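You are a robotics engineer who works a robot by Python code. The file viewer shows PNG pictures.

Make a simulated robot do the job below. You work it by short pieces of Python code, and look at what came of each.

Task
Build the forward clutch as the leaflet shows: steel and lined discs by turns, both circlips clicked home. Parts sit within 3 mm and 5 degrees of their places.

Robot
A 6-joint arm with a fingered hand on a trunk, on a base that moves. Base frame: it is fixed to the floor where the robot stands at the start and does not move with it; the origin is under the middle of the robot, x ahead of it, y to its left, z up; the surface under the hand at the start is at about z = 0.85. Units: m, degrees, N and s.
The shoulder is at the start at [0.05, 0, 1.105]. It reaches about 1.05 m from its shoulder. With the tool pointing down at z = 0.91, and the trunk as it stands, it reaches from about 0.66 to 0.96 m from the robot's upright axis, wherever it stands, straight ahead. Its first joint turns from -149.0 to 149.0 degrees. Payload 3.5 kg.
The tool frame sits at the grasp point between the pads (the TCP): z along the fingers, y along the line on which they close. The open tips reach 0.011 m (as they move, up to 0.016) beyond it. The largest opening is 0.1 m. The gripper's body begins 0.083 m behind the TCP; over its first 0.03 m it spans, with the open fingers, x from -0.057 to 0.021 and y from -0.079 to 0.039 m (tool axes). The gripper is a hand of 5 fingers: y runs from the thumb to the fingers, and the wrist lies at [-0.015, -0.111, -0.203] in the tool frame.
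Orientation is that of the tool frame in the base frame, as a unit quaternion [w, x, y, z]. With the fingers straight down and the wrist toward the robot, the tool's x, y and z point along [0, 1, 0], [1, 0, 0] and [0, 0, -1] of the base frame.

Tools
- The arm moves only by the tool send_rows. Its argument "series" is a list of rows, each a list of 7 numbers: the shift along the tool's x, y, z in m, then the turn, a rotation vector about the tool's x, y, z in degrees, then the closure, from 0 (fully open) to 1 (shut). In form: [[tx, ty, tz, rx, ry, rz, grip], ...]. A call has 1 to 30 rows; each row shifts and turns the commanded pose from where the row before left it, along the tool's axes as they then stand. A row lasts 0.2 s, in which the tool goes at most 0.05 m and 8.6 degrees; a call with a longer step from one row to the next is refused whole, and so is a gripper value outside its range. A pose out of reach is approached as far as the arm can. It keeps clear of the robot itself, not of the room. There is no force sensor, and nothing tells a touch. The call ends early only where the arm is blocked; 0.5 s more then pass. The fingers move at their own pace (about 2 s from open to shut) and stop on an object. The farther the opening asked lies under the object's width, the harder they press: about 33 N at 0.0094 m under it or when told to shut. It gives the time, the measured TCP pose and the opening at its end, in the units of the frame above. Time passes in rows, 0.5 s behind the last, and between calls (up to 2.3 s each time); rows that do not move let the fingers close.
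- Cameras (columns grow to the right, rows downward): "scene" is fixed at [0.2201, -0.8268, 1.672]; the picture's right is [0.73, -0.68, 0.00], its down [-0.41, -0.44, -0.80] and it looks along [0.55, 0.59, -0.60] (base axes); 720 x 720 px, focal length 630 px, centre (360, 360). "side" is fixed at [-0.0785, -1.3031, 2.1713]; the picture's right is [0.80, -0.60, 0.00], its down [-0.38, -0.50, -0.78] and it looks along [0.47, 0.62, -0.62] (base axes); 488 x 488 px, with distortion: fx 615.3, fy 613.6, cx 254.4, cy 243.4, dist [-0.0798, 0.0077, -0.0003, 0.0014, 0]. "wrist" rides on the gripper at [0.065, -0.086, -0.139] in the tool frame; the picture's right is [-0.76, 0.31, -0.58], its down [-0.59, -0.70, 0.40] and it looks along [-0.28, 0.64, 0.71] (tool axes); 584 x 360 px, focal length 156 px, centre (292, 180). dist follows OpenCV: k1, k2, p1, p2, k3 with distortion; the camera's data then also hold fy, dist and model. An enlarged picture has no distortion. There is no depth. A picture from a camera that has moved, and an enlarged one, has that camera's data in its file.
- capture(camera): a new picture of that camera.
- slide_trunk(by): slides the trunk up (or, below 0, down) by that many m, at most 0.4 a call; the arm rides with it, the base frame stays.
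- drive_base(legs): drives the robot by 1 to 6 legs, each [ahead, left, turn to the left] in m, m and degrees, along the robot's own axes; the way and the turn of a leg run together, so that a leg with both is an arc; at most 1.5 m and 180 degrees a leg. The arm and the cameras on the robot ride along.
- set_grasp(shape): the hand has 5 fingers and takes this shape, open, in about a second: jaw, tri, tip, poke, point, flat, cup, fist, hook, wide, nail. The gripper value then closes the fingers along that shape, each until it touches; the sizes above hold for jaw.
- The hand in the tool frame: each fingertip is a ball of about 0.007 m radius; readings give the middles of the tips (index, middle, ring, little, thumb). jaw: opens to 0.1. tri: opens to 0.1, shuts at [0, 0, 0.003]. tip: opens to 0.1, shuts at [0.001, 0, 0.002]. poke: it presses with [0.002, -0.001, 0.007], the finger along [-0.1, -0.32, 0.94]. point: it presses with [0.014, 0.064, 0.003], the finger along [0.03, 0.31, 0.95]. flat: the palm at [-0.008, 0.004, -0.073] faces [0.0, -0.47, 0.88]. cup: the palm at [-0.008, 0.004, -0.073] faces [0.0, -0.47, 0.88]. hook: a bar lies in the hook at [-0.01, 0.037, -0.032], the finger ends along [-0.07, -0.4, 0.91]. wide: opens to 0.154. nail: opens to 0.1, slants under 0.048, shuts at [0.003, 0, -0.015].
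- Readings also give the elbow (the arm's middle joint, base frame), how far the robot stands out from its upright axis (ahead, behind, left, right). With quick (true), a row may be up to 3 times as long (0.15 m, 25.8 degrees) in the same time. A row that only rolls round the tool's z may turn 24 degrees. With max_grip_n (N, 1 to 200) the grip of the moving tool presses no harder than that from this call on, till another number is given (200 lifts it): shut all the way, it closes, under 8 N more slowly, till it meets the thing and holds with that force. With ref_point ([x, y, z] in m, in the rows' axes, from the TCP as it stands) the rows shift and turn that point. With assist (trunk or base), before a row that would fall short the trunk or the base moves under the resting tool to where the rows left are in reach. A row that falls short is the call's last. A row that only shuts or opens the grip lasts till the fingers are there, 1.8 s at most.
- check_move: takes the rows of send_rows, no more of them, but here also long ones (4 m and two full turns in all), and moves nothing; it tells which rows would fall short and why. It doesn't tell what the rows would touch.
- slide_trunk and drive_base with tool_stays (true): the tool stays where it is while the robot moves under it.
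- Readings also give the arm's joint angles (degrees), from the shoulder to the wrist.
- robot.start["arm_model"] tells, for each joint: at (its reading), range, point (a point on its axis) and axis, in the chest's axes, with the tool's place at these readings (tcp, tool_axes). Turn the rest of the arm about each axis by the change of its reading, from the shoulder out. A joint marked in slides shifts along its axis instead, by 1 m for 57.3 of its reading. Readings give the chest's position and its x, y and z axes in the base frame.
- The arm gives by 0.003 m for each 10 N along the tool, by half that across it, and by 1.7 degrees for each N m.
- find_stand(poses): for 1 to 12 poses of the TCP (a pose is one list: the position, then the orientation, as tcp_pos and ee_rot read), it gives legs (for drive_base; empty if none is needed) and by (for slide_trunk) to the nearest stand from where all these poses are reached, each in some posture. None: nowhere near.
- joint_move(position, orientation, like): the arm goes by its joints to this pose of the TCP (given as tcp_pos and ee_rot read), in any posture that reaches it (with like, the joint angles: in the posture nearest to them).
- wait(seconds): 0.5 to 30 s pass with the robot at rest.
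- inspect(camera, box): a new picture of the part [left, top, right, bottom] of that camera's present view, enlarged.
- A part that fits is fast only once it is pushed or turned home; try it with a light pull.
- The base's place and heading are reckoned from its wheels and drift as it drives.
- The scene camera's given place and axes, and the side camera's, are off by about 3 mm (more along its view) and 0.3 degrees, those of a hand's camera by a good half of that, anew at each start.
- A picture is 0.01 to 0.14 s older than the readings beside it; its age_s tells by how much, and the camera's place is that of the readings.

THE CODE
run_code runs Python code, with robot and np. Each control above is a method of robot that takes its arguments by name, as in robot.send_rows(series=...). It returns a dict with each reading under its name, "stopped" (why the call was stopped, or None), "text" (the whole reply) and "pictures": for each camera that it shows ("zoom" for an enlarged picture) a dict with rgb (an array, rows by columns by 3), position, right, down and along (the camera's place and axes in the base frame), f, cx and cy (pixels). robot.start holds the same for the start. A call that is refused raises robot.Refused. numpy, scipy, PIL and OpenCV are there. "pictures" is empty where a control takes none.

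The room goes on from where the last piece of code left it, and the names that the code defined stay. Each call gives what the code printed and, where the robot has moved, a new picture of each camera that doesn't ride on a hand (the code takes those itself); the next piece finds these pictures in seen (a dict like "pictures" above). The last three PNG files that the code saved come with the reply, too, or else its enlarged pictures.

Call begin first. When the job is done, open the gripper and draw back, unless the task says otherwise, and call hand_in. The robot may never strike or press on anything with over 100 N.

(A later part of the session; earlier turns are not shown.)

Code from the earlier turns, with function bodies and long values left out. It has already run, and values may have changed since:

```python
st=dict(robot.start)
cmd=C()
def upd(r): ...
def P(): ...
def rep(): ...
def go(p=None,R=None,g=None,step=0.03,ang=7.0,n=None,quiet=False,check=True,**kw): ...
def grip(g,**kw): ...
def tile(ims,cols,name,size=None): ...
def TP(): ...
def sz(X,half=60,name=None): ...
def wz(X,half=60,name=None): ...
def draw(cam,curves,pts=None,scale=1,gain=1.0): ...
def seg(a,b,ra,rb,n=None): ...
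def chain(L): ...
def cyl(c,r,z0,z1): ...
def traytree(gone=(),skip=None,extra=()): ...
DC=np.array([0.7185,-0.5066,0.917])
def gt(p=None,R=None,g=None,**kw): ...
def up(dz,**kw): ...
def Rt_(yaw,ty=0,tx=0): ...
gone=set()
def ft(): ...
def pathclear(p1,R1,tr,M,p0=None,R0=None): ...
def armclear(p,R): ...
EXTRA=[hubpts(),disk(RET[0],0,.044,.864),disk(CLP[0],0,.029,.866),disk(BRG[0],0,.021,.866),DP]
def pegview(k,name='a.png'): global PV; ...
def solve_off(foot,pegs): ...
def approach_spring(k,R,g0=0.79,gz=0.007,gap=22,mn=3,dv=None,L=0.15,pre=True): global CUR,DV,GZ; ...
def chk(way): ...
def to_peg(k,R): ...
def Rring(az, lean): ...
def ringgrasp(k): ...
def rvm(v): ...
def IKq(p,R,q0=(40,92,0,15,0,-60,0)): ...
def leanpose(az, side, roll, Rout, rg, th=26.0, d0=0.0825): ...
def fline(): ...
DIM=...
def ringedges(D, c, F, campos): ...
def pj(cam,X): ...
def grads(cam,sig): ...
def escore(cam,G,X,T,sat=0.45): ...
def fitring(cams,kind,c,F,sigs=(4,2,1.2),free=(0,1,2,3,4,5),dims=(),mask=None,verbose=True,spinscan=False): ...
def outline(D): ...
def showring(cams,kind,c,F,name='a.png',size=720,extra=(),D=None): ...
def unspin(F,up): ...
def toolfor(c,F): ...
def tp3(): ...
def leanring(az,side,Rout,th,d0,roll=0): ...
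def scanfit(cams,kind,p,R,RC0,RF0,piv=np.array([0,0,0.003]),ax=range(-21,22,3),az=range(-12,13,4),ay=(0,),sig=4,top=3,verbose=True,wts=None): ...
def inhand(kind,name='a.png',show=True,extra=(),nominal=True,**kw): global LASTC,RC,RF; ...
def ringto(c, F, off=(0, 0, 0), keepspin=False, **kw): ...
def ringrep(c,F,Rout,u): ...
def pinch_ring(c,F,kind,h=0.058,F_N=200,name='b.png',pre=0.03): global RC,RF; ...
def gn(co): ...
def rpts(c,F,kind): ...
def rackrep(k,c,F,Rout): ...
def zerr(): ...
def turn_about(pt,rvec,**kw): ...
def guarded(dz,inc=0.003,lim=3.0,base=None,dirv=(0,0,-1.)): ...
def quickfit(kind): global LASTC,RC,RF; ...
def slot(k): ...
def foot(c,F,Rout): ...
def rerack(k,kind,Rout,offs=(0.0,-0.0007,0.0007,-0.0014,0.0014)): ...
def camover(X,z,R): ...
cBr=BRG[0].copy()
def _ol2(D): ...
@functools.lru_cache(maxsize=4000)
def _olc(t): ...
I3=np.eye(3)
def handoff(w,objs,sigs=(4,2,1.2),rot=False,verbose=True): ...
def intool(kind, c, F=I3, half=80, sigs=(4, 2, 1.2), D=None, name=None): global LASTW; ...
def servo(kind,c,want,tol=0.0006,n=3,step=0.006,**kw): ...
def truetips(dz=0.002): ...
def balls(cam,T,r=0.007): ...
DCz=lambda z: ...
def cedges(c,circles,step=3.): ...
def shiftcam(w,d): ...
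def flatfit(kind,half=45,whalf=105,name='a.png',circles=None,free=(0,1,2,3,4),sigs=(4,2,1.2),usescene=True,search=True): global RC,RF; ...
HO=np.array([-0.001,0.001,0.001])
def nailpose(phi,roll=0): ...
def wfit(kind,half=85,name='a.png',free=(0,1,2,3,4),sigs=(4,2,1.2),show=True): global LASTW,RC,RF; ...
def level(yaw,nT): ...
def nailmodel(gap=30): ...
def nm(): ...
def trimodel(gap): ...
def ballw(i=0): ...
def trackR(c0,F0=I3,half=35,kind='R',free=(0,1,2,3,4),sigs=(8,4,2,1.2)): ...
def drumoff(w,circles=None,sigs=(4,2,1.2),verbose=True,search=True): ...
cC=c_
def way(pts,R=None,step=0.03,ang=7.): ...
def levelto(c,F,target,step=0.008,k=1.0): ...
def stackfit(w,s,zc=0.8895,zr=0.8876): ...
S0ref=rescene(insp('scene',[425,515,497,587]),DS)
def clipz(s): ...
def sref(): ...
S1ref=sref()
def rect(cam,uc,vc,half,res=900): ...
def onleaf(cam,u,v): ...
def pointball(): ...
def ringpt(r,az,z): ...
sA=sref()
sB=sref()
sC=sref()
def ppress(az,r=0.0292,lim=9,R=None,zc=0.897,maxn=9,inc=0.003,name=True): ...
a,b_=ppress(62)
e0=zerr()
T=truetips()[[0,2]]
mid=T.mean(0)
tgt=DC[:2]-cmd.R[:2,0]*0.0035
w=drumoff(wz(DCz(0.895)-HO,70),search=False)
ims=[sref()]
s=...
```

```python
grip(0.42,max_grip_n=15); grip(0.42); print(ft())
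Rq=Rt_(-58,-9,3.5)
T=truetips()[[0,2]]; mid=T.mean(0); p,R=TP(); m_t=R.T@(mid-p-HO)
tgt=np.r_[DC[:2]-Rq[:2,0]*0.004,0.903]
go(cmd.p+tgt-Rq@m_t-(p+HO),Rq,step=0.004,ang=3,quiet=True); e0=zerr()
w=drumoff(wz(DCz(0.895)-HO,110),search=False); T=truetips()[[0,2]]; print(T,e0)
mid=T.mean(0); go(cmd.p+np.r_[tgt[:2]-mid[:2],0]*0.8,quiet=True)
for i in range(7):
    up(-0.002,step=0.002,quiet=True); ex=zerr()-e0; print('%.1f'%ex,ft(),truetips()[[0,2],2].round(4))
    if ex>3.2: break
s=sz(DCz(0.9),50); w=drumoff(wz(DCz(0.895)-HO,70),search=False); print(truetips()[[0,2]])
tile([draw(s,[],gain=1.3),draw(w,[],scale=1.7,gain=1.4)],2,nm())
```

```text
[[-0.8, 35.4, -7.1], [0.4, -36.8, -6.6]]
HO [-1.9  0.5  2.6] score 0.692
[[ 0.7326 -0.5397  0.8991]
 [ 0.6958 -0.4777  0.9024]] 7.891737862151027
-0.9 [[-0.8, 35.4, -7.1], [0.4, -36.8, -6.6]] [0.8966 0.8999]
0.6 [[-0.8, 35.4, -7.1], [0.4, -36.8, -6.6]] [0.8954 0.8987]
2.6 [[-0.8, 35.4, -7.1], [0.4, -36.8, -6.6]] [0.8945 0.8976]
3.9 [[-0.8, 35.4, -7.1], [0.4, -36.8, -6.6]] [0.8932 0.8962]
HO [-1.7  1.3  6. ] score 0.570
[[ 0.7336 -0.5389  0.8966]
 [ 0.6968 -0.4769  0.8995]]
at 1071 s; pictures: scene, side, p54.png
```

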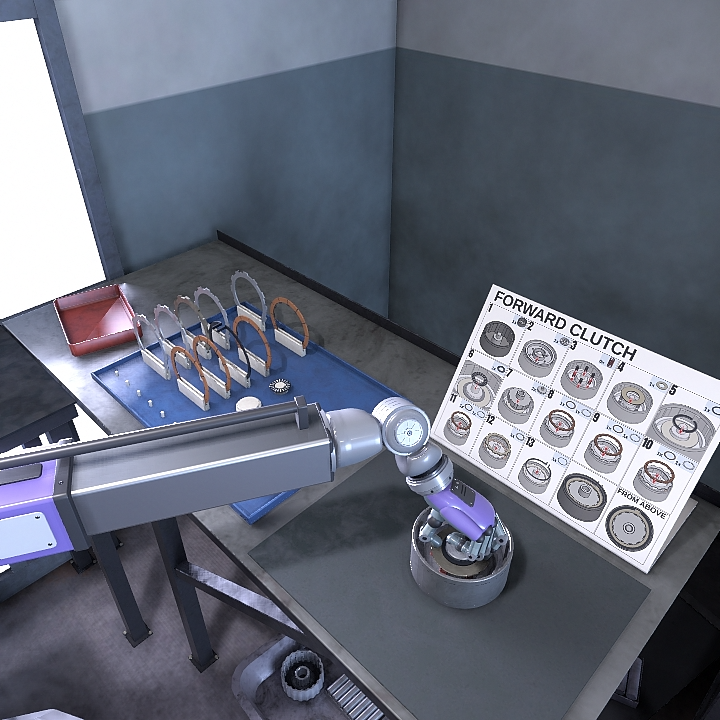

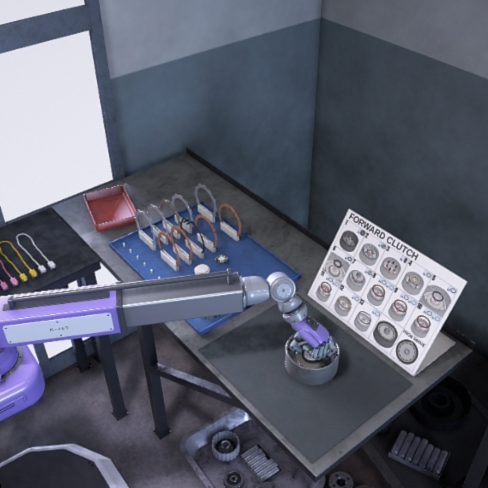

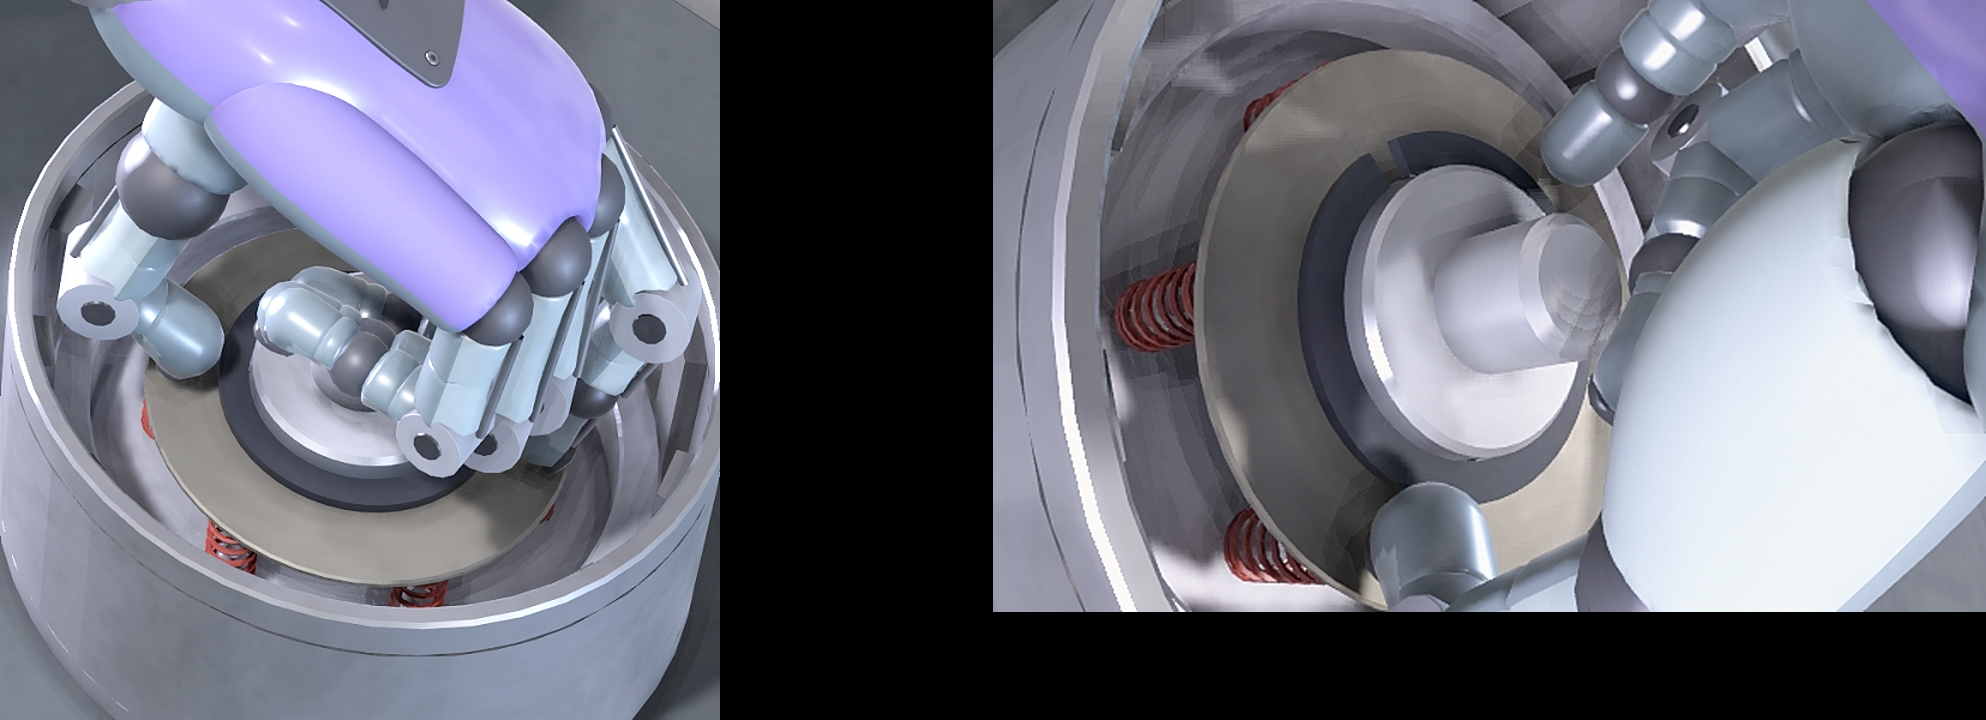

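```python
up(0.002,quiet=True)
yh=cmd.R[:,1].copy(); yh[2]=0; yh/=np.linalg.norm(yh)
def wclip(): 
    w=drumoff(wz(DCz(0.895)-HO,60),search=False,verbose=False); return w
ims=[]
for i in range(3):
    go(cmd.p-yh*0.0025,step=0.002,quiet=True); s=sref(); T=truetips()[0]
    print('%.1f'%(zerr()-e0),ft(),'r %.1f'%(np.linalg.norm(T[:2]-DC[:2])*1000),'yerr %.1f'%((P()-cmd.p)@yh*1000),[(float(a),float(b)) for a,b in clipz(s)])
w1=wclip(); s1=s
for i in range(2):
    up(0.0025,step=0.002,quiet=True); s=sref(); T=truetips()[0]
    print('%.1f'%(zerr()-e0),ft(),'r %.1f'%(np.linalg.norm(T[:2]-DC[:2])*1000),[(float(a),float(b)) for a,b in clipz(s)])
w2=wclip()
tile([s1,s,draw(w1,[],gain=1.4,scale=1.23),draw(w2,[],gain=1.4,scale=1.23)],2,nm())
```

```text
4.3 [[-0.1, 38.0, -5.9], [0.4, -36.8, -6.6]] r 35.2 yerr -2.0 [(1.0, 0.91), (1.0, 0.89)]
2.8 [[-0.1, 36.5, -7.6], [0.4, -36.8, -6.6]] r 31.8 yerr -0.8 [(1.0, 0.91), (1.6, 0.85)]
3.2 [[-0.1, 36.5, -7.6], [-0.7, -35.9, -6.7]] r 29.6 yerr -0.3 [(1.0, 0.92), (1.6, 0.85)]
1.2 [[-0.6, 35.7, -6.2], [-0.2, -35.6, -8.1]] r 29.6 [(1.0, 0.92), (1.6, 0.85)]
-1.6 [[0.0, 33.7, -6.9], [0.3, -37.1, -7.6]] r 27.8 [(1.0, 0.92), (1.6, 0.85)]
at 1076 s; pictures: scene, side, p55.png
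```

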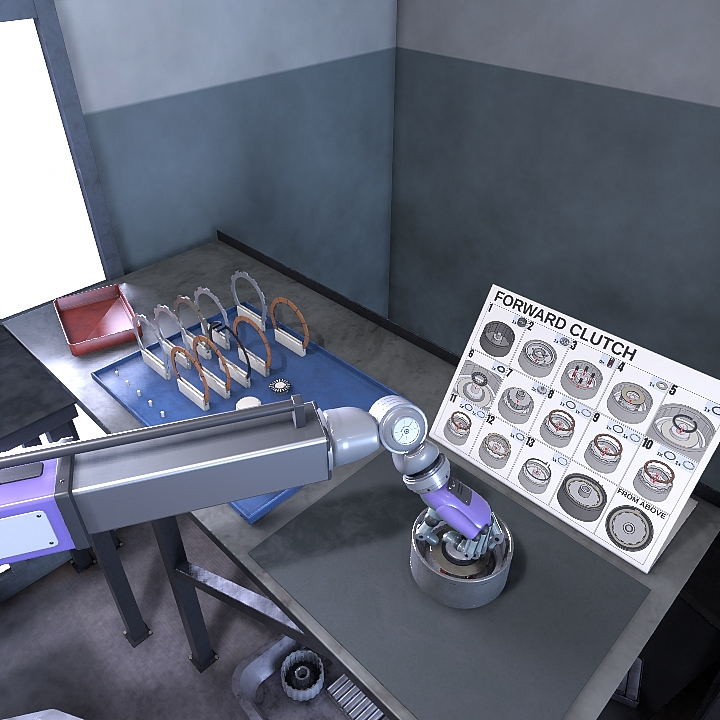

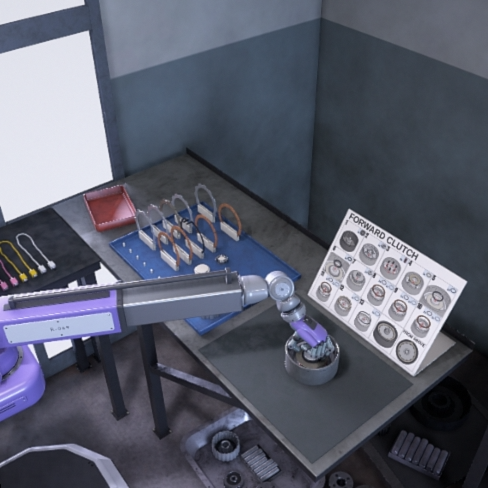

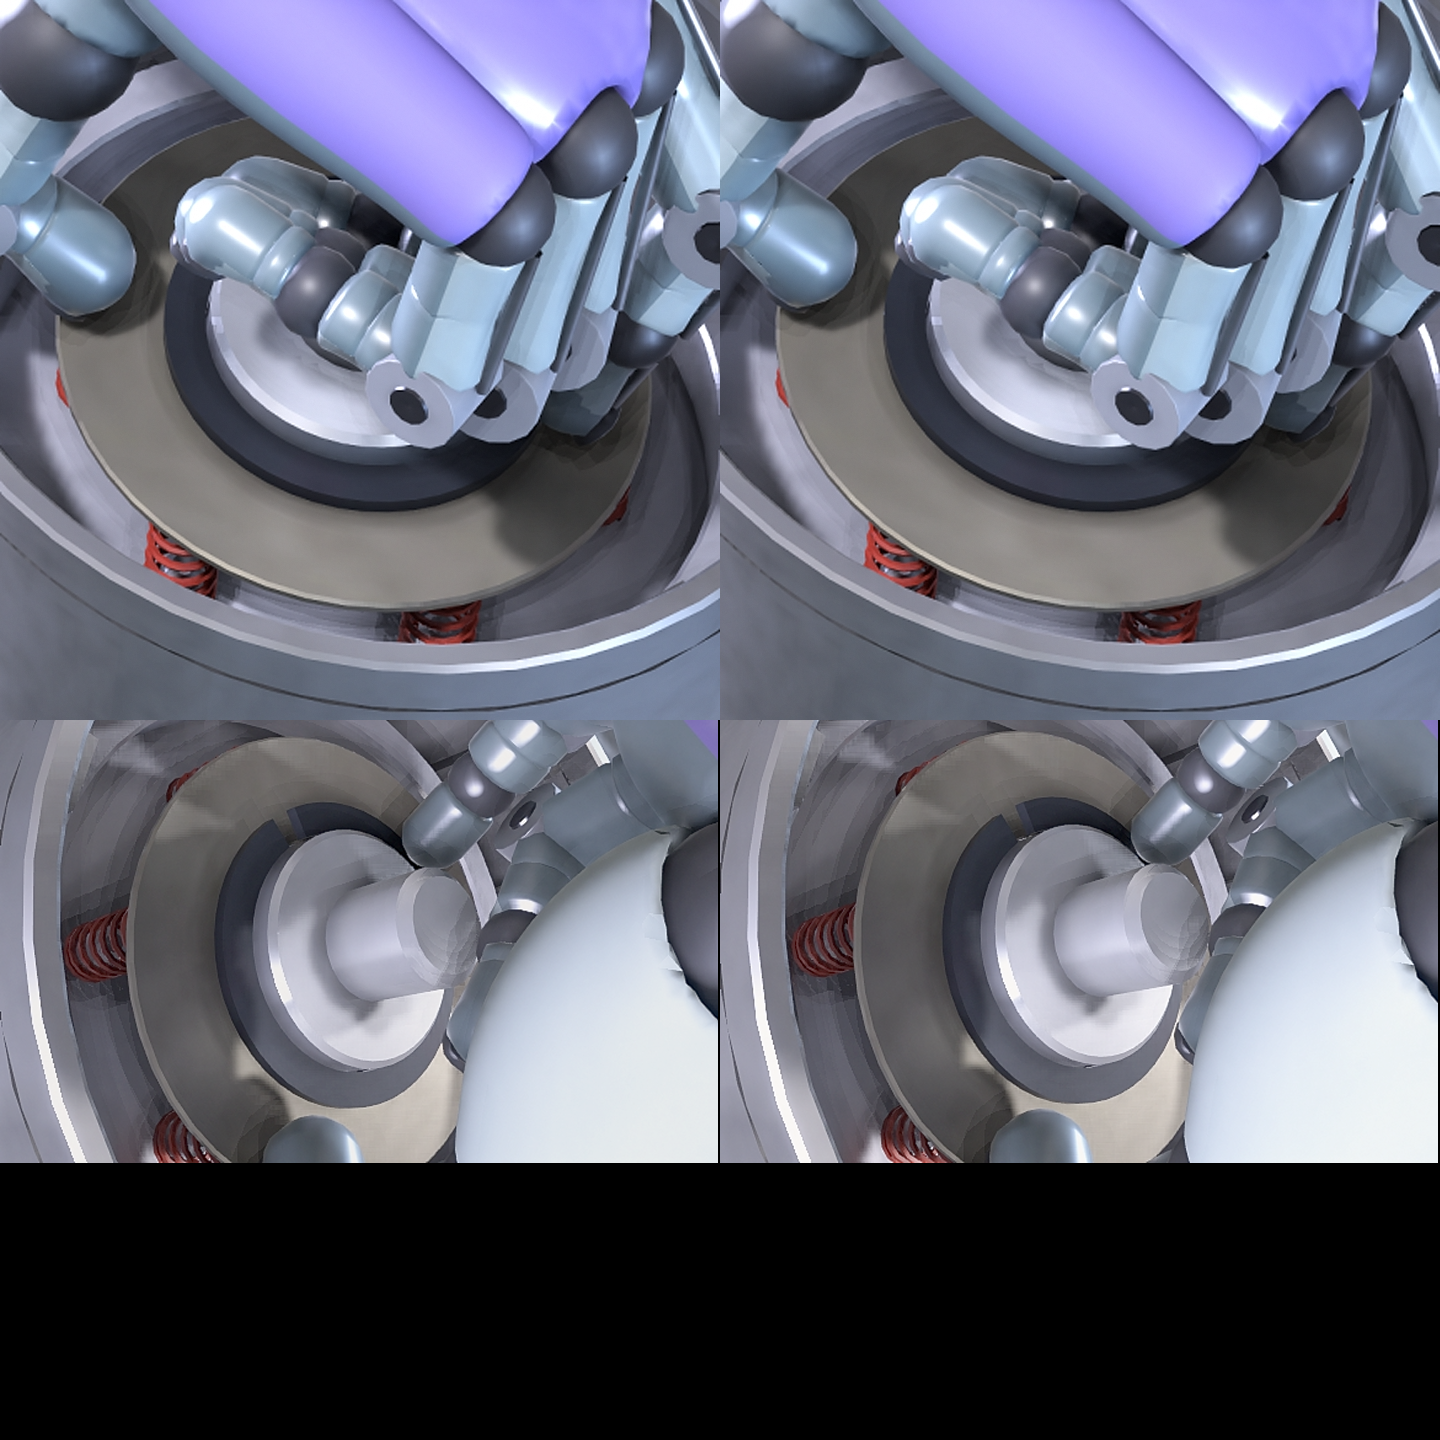

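```python
def ledge(s):
    im=s['rgb'].astype(float).sum(2); out=[]
    for (y0,y1,x0,x1) in ((385,400,160,200),(440,450,195,235)):
        pr=im[y0:y1,x0:x1].mean(0); th=(pr[:4].mean()+pr[-4:].mean())/2; i=np.argmax(pr<th); out.append(round(x0+i-1+(pr[i-1]-th)/(pr[i-1]-pr[i]),1))
    pr=im[495:530,370:390].mean(1); th=(pr[:6].min()+pr[-4:].mean())/2; i=np.argmax(pr>th); out.append(round(495+i-1+(th-pr[i-1])/(pr[i]-pr[i-1]),1))
    return [float(o) for o in out]
for n_,s_ in (('dropped',S0ref),('after tri',S1ref),('sA',sA),('sB',sB),('sC',sC),('pre press',a),('press',b_),('index push',s1),('now',s)): print(n_,ledge(s_))
up(0.006,step=0.004,quiet=True)
Rq=Rt_(-58,-9,-1.5); T=truetips()[[0,2]]; mid=T.mean(0); p,R=TP(); m_t=R.T@(mid-p-HO)
tgt=np.r_[DC[:2]-Rq[:2,0]*0.004,0.903]
go(cmd.p+tgt-Rq@m_t-(p+HO),Rq,step=0.004,ang=3,quiet=True); e0=zerr()
for i in range(7):
    up(-0.002,step=0.002,quiet=True); ex=zerr()-e0
    if ex>2.0: break
print(ex,truetips()[[0,2]],ledge(sref()))
for i in range(3):
    go(cmd.p+yh*0.0025,step=0.002,quiet=True); s=sref(); T=truetips()[2]
    print('%.1f'%(zerr()-e0),ft(),'r %.1f'%(np.linalg.norm(T[:2]-DC[:2])*1000),'yerr %.1f'%((P()-cmd.p)@yh*1000),ledge(s))
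s1=s
for i in range(2):
    up(0.0025,step=0.002,quiet=True); s=sref(); print('%.1f'%(zerr()-e0),ft(),ledge(s))
tile([s1,s],2,nm())
```

```text
dropped [173.1, 208.9, 514.0]
after tri [178.2, 213.8, 514.3]
sA [175.4, 214.1, 514.0]
sB [174.3, 211.0, 515.3]
sC [170.7, 210.4, 513.8]
pre press [171.5, 210.7, 513.8]
press [171.9, 210.2, 513.6]
index push [176.2, 213.0, 515.4]
now [176.2, 213.1, 515.4]
2.9000000000000137 [[ 0.7344 -0.5396  0.897 ]
 [ 0.6966 -0.4771  0.8955]] [176.3, 213.1, 515.4]
2.8 [[-0.3, 36.5, -7.2], [0.1, -36.6, -8.1]] r 34.8 yerr -2.7 [176.4, 213.2, 515.1]
3.1 [[-0.3, 36.5, -7.2], [-0.9, -37.1, -7.3]] r 32.5 yerr -1.7 [176.4, 213.2, 515.2]
3.6 [[-0.3, 36.5, -7.2], [-0.9, -37.1, -7.3]] r 30.7 yerr -3.1 [176.5, 213.2, 515.1]
1.4 [[-0.3, 36.5, -7.2], [-0.9, -37.1, -7.3]] [176.4, 213.2, 515.1]
1.1 [[-0.3, 36.5, -7.2], [-0.9, -37.1, -7.3]] [176.5, 213.2, 515.1]
at 1083 s; pictures: scene, side, p56.png
```

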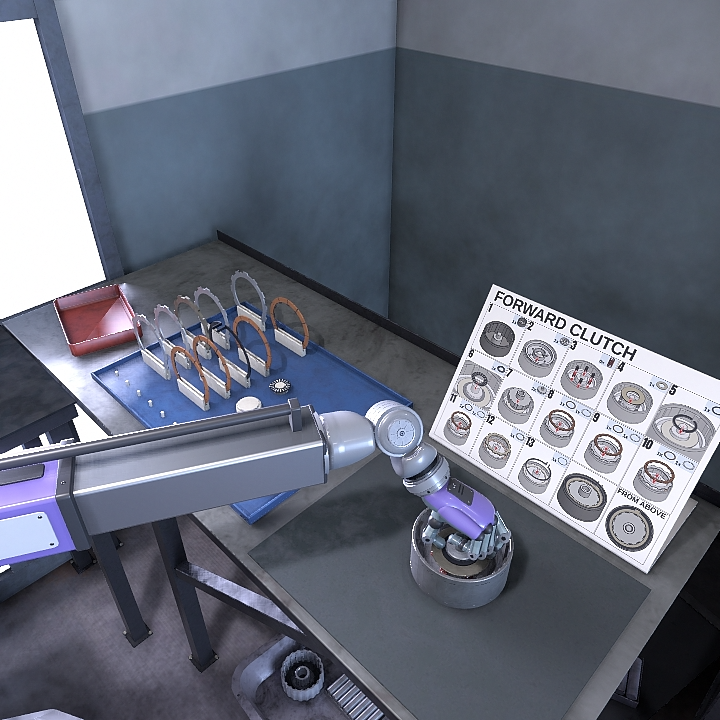

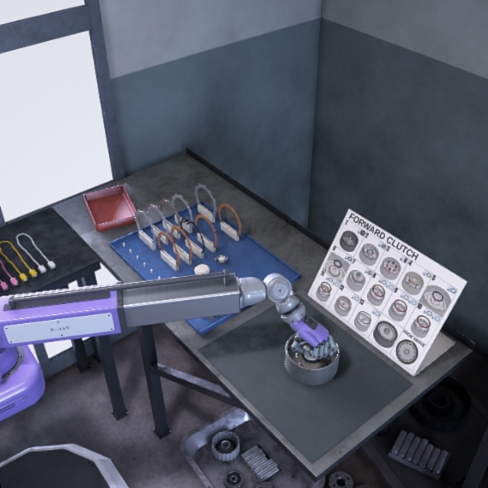

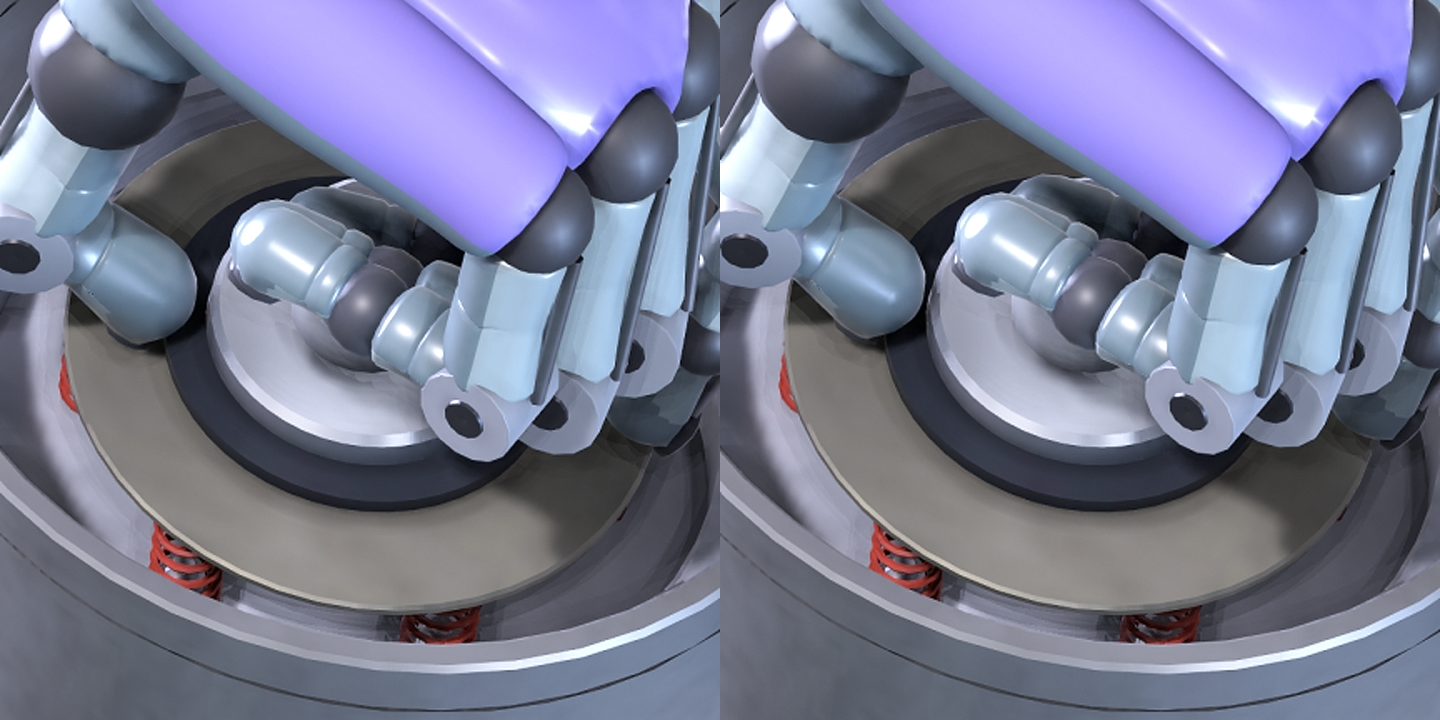

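```python
go(cmd.p-yh*0.005+[0,0,0.006],step=0.004,quiet=True); up(0.06,step=0.015,quiet=True)
gt([0.70,-0.25,1.0],Rt_(-30),step=0.04,quiet=True)
Sclip=sref(); print(ledge(Sclip))
s=sz(cBr,15)
c_,F_,D_=fitring([s],'B',cBr,I3,free=(0,1),dims=('Ri','Ro','t'))
tile([draw(s,[ringedges(D_,c_,F_,np.array(s['position']))[0]]),Sclip],2,nm())
tr=traytree(gone,None,[EXTRA[i] for i in (0,1,2,4)])
MT=trimodel(52); WANT=np.array([-0.0005,-0.001,0.0025])
for yaw in (10,0,-10,-20,-30,-40,-50):
    R_=Rt_(yaw,0,1.5); p2=c_-R_@WANT; M_=MT
    X=p2+M_[:,:3]@R_.T; d=tr.query(X)[0]-M_[:,3]; print(yaw,round(d.min()*1000,1),(M_[d.argmin()]*1000).round(0).tolist(),IKq(p2,R_),round(armclear(p2,R_)))
```

```text
[176.3, 213.1, 514.0]
ring c [0.7739 0.0069 0.8643] n [0. 0. 1.] score 0.880 {'Ri': np.float64(10.96), 'Ro': np.float64(21.07), 't': np.float64(0.45)}
10 8.4 [0.0, -36.0, -6.0, 8.0] [ -4.8  87.2   0.   11.4   3.8 -51.9  -6.7] 85
0 7.9 [0.0, -36.0, -6.0, 8.0] [ -6.4  87.2   0.   11.3  -4.7 -51.9   8. ] 75
-10 4.5 [65.0, -86.0, -139.0, 18.0] [ -7.9  87.2   0.   11.3 -12.8 -53.7  22.3] 65
-20 2.9 [65.0, -86.0, -139.0, 18.0] [ -9.4  87.2   0.   11.6 -19.9 -57.   35.7] 56
-30 -1.2 [0.0, -41.0, -49.0, 11.0] [-10.8  87.3   0.   12.1 -25.6 -61.4  47.9] 45
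-40 -0.5 [0.0, -41.0, -49.0, 11.0] [-12.   87.3   0.   12.8 -29.9 -66.7  58.9] 37
-50 2.0 [-12.0, -48.0, -113.0, 22.0] [-13.   87.4   0.   13.6 -32.9 -72.4  68.8] 33
at 1087 s; pictures: scene, side, p57.png
```

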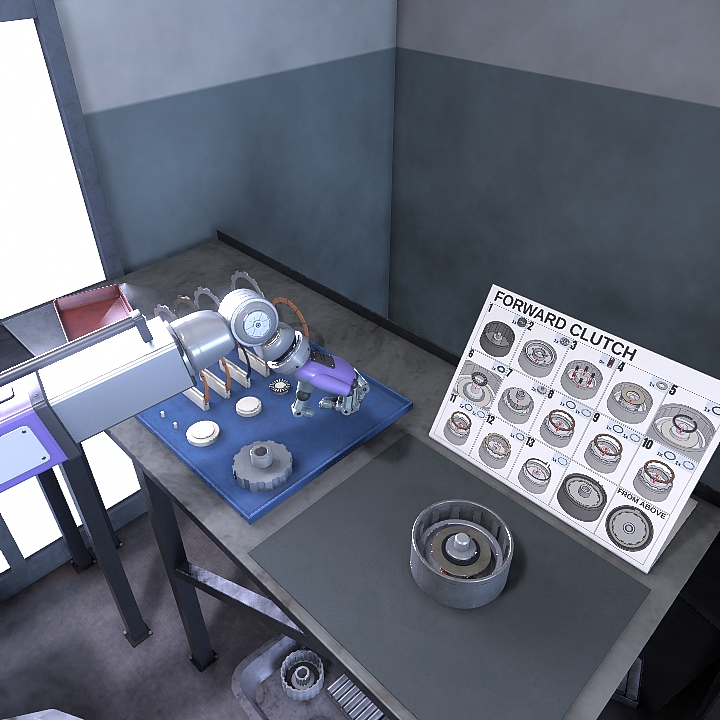

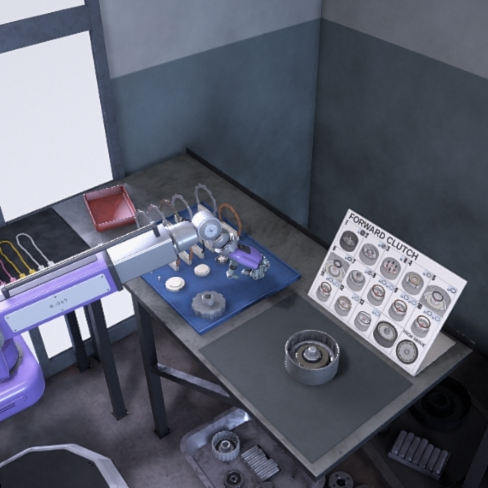

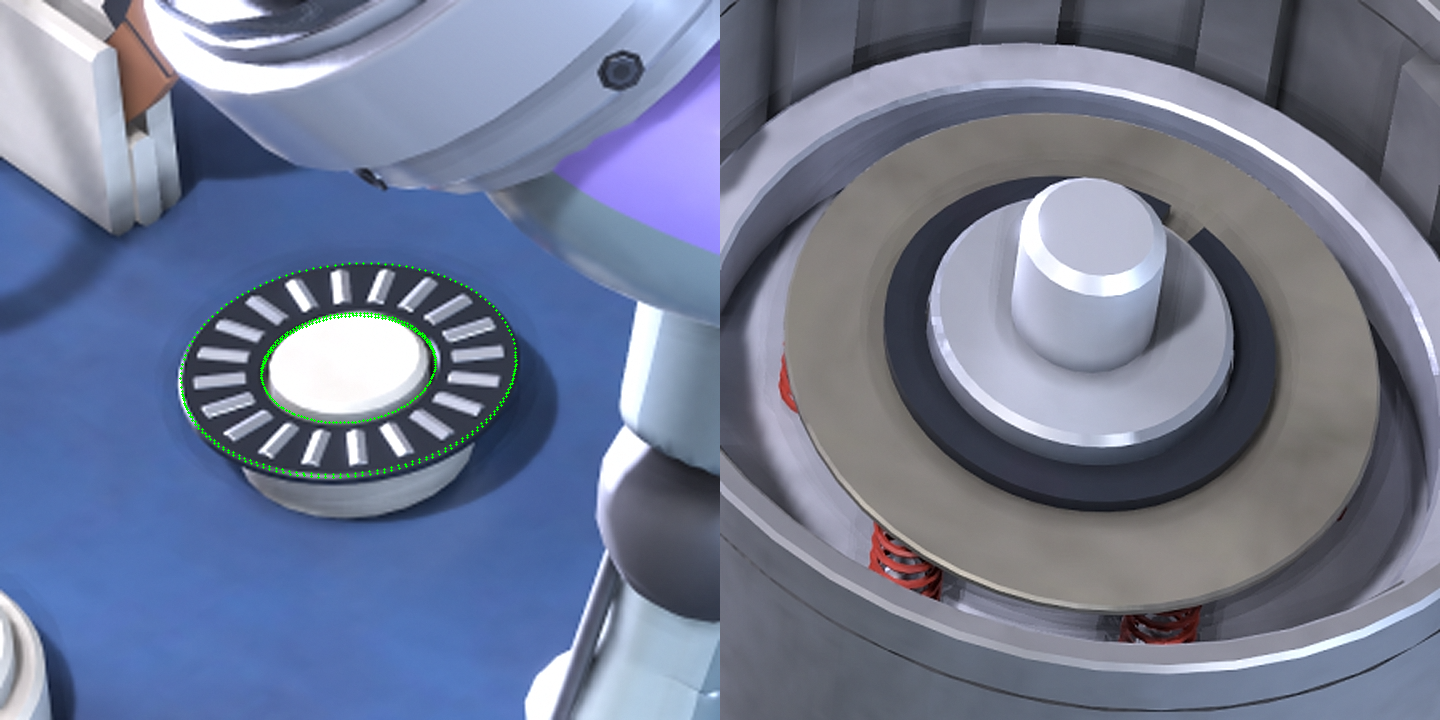

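```python
cBr=c_-[0,0,0.0006]; DIM['B']=dict(Ri=0.01095,Ro=0.0211,t=0.0015)
def nailmodel(gap):
    h=gap/2+7
    th=chain([(-3,-27,-87,13),(0,-min(h+18,46),-49,11),(0,-h-22,-16,9),(1,-h,-12.5,8)])
    ix=chain([(10,33,-81,8.5),(6,h+22,-38,9),(3,h+13,-19,7),(1,h,-12.5,7)])
    o=[chain([(-10,36,-79,9),(-11.5,33.5,-29.5,9),(-9,4.6,-30,7),(-8,-12,-32,7)]),chain([(-30.5,30.5,-79,9),(-30,26,-35,8.5),(-25,-1,-37,7),(-23,-17,-41,7)]),chain([(-49,21,-79.5,8),(-46,17,-44,8),(-37,-2,-48,6.5),(-33,-15,-48.5,6.5)])]
    palm=[seg((10,30,-83),(0,-48,-113),12,17),seg((-49,19,-82),(-38,-35,-108),10,14),seg((-10,30,-83),(-12,-48,-113),12,22),seg((-30,26,-83),(-22,-48,-113),12,22)]
    wr=[seg((-15,-68,-144),(-15,-111,-203),36,55),seg((65,-86,-139),(30,-86,-155),18,10)]
    return np.vstack([th,ix]+o+palm+wr)/1000
EXTRA[2]=cyl(cC[:2],0.0255,.853,.863); tr=traytree(gone,None,[EXTRA[i] for i in (0,1,2,4)])
MN=nailmodel(43); WANT=np.array([0.0015,-0.0005,-0.0095])
for yaw in (40,30,20,10,-20,-30):
    R_=Rt_(yaw,0,0); p2=cBr-R_@WANT; M_=MN
    X=p2+M_[:,:3]@R_.T; d=tr.query(X)[0]-M_[:,3]; print(yaw,round(d.min()*1000,1),(M_[d.argmin()]*1000).round(0).tolist(),IKq(p2,R_),round(armclear(p2,R_)),IKq(DCz(0.9),R_))
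```

```text
40 3.0 [10.0, 30.0, -83.0, 12.0] [ -0.5  86.1   0.   12.8  26.6 -58.8 -48. ] 105 [ 38.1  89.9   0.   19.6  36.4 -82.8 -80.7]
30 8.2 [10.0, 30.0, -83.0, 12.0] [ -1.7  86.    0.   12.1  20.6 -54.3 -35.8] 97 [ 37.9  89.9   0.   18.5  34.9 -76.8 -72.2]
20 4.4 [0.0, -50.0, -16.0, 9.0] [ -3.1  85.9   0.   11.5  13.1 -50.9 -22.1] 88 [ 37.4  89.9   0.   17.4  32.4 -71.  -63.2]
10 0.2 [0.0, -50.0, -16.0, 9.0] [ -4.6  85.9   0.   11.1   4.3 -49.1  -7.2] 76 [ 36.7  89.9   0.   16.4  28.8 -65.5 -53.2]
-20 -10.4 [65.0, -86.0, -139.0, 18.0] [ -9.5  85.9   0.   11.3 -21.4 -54.6  37. ] 43 [ 33.2  89.8   0.   14.4   9.8 -53.9 -16.5]
-30 -13.7 [65.0, -86.0, -139.0, 18.0] [-11.   86.    0.   11.8 -27.4 -59.3  49.4] 34 [ 31.7  89.8   0.   14.1   1.3 -52.8  -2.2]
at 1087 s; pictures: none, as the robot has not moved
```

```python
grip(0.56,max_grip_n=15)
Rp=Rt_(27,0,0); p2=cBr-Rp@WANT; HO[:]=[0.002,0.003,0.001]
print(pathclear(p2+[0,-0.04,0.11],Rp,tr,MN),pathclear(p2+[0,0,0.035],Rp,tr,MN,p2+[0,-0.04,0.11],Rp),pathclear(p2+[0,0,0.003],Rp,tr,MN,p2+[0,0,0.035],Rp))
way([(p2+[0,-0.04,0.11]-HO,Rp),p2+[0,0,0.035]-HO],step=0.035)
v=intool('B',cBr,half=55)
T=truetips()[[0,2]]; s=sz(cBr,35)
tile([draw(s,[balls(s,T)]),draw(LASTW,[ringedges(DIM['B'],cBr,I3,np.array(LASTW['position']))[0],balls(LASTW,T)],scale=1.4)],2,nm())
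```

```text
71.38709757296165 21.520557865765365 9.221214646479293
in tool [ 5.1  0.9 22.4] HO [ 0.8  0.  -2.2]
at 1092 s; pictures: scene, side, p58.png
```

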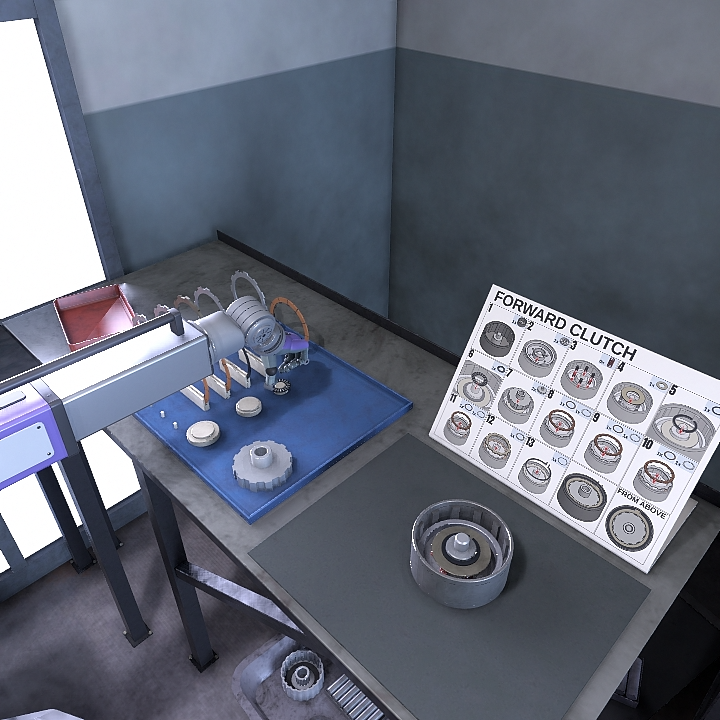

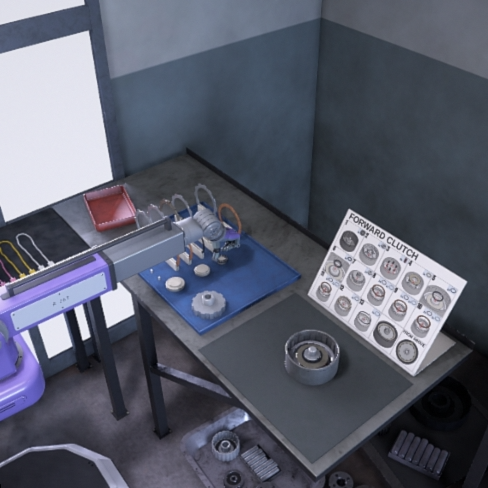

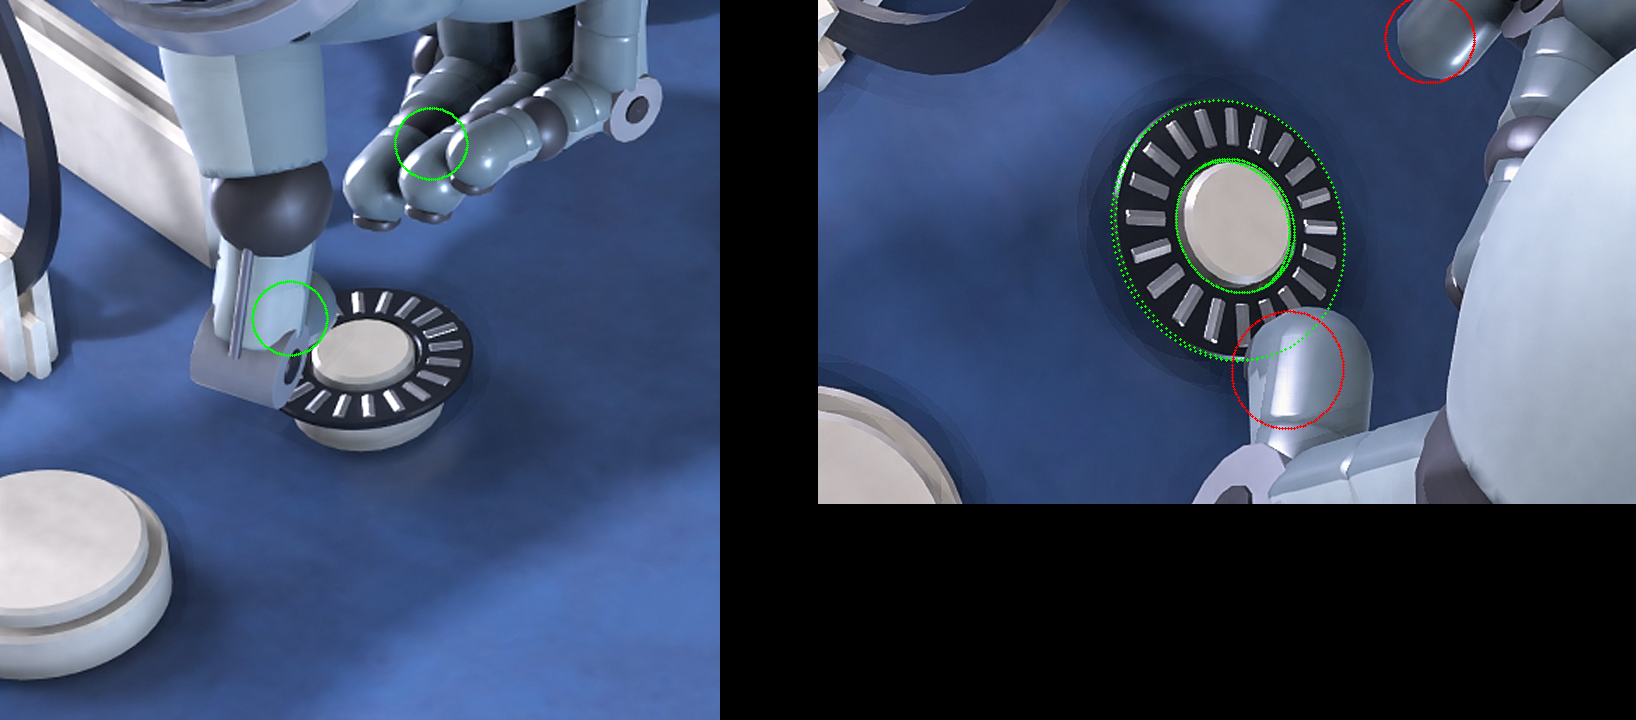

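```python
grip(0.52); print(ft())
WANT=np.array([0.001,-0.0005,-0.0085])
v=servo('B',cBr,WANT+[0,0,0.010],half=55,n=3,step=0.008)
e=v-WANT; guarded(e[2],inc=0.0034,lim=3.5)
v=intool('B',cBr,half=55); print(ft())
s1=sz(cBr,25); w1=LASTW
grip(1.0,max_grip_n=5); grip(1.0); print(st['finger_gap'],ft())
s2=sz(cBr,25); w2=wz(cBr-HO,55)
tile([s1,s2,w1,w2],2,nm(),size=640)
```

```text
[[1.6, 30.9, -14.1], [1.0, -31.0, -12.3]]
in tool [ 5.7  0.5 22. ] HO [ 1.4 -0.3 -2.6]
in tool [-1.3  0.3  2.5] HO [-0.2  0.6 -1.2]
in tool [0.5 0.9 2.3] HO [-1.3 -0.1  0.6]
free [np.float64(-1.9), np.float64(0.3), np.float64(-0.8), np.float64(-1.6)]
in tool [  1.6  -1.9 -10.6] HO [ 0.   0.2 -1.3]
[[1.6, 30.9, -14.1], [1.0, -31.0, -12.3]]
0.0384 [[2.6, 24.5, -14.3], [1.2, -26.7, -13.9]]
at 1100 s; pictures: scene, side, p59.png
```

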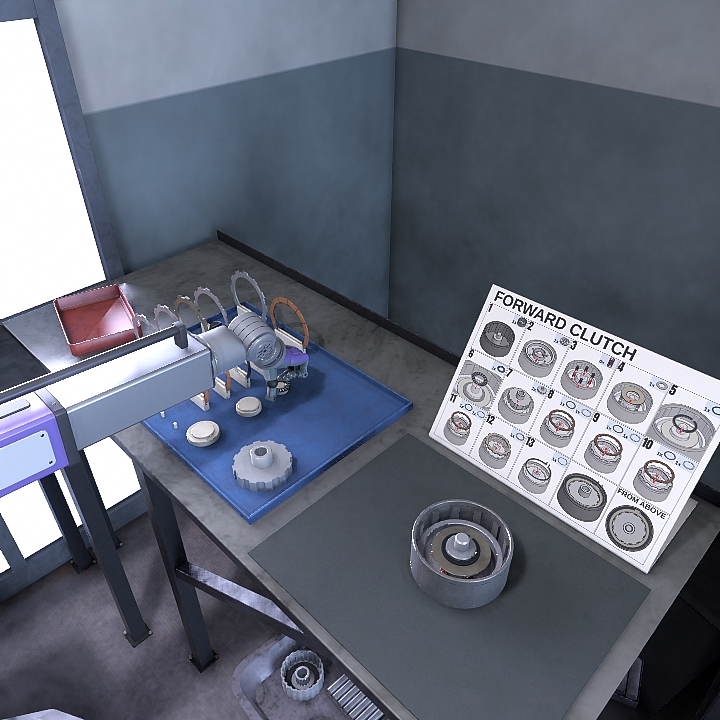

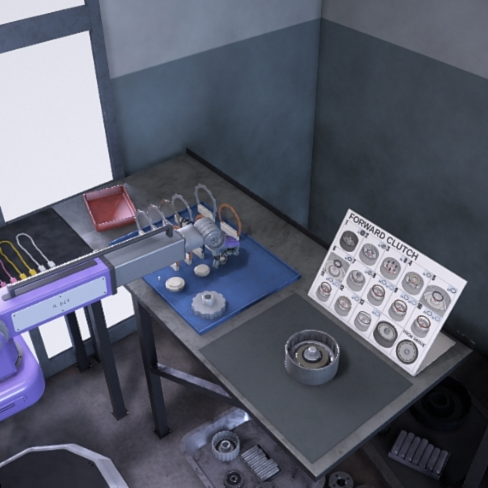

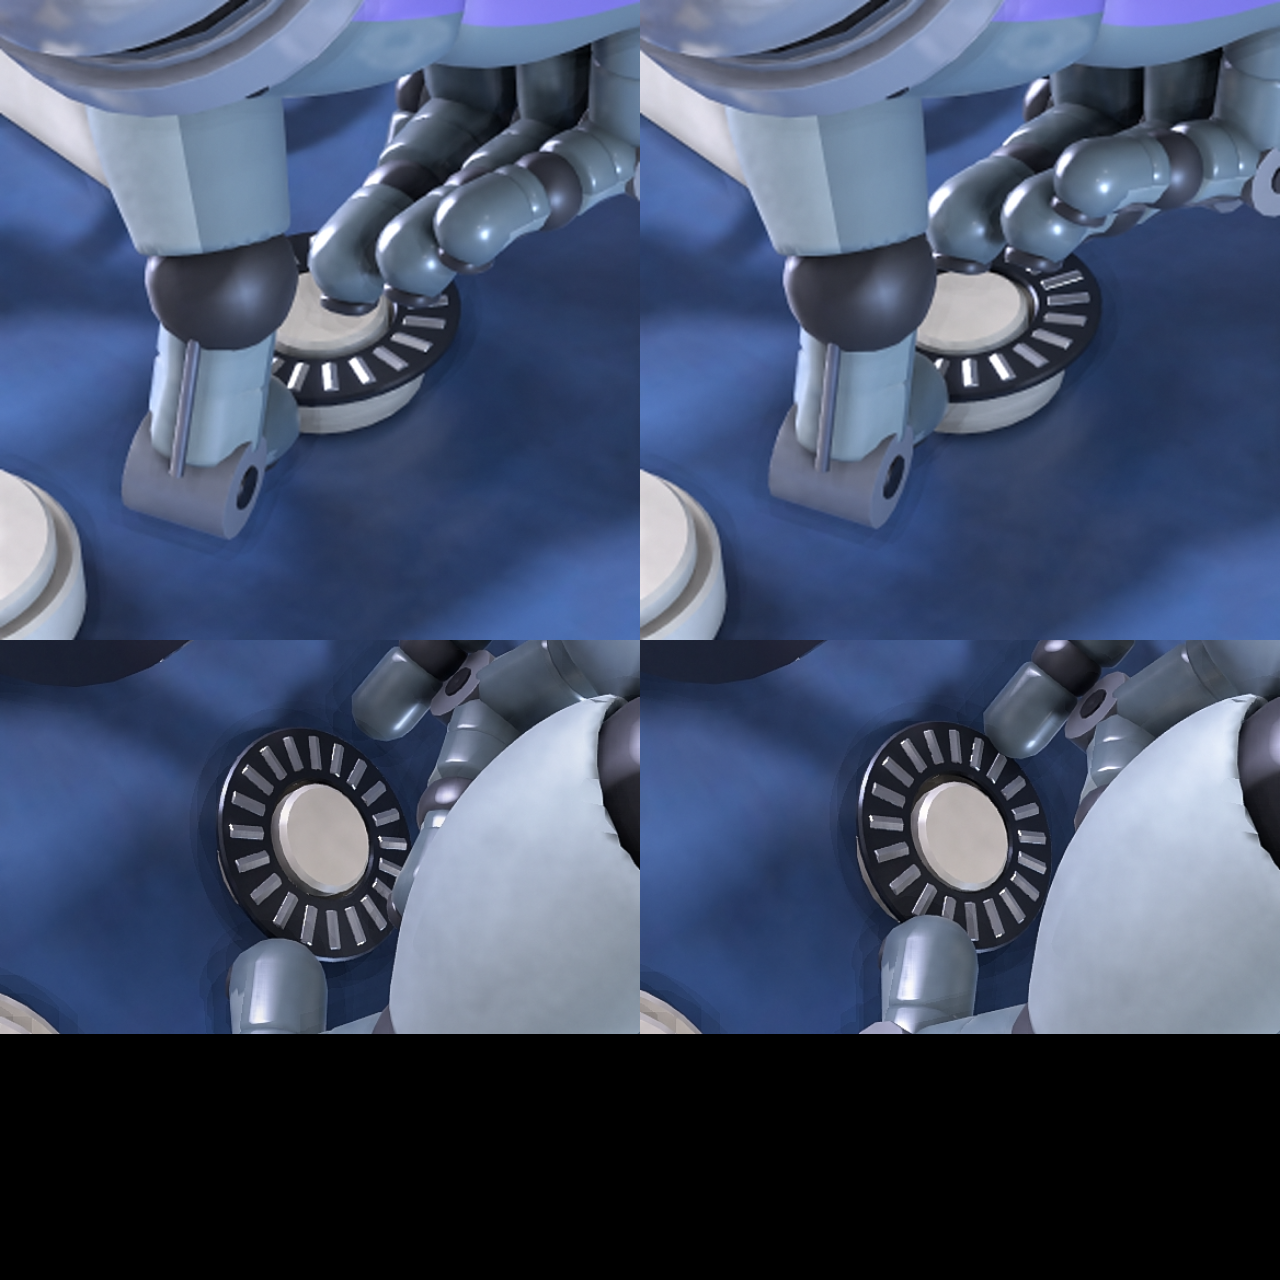

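```python
RC=np.array([0.0016,-0.001,-0.0105]); RF=cmd.R.T@I3
ims=[wfit('B',half=55,show=False)]
up(0.008,step=0.002,quiet=True); ims.append(wfit('B',half=55,show=False)); print(ft())
upd(robot.wait(seconds=2)); ims.append(wfit('B',half=55,show=False)); print(ft())
ims.append(sz(cBr,25)['rgb'][150:594])
tile(ims,2,nm(),size=700)
```

```text
in tool [  2.8  -0.6 -10.7] [-0.013  0.003 -1.   ] world n [ 0.012 -0.002  1.   ] score 0.86 gap 0.0384
in tool [  3.7  -0.2 -11.5] [-0.027  0.026 -0.999] world n [ 0.038 -0.005  0.999] score 0.54 gap 0.0274
[[3.3, 20.4, -15.0], [1.9, -21.7, -15.9]]
in tool [  4.4  -2.9 -12.4] [-0.054  0.056 -0.997] world n [ 0.077 -0.016  0.997] score 0.46 gap 0.0
[[5.5, 2.9, -18.1], [2.6, -8.6, -14.4]]
at 1104 s; pictures: scene, side, p60.png
```

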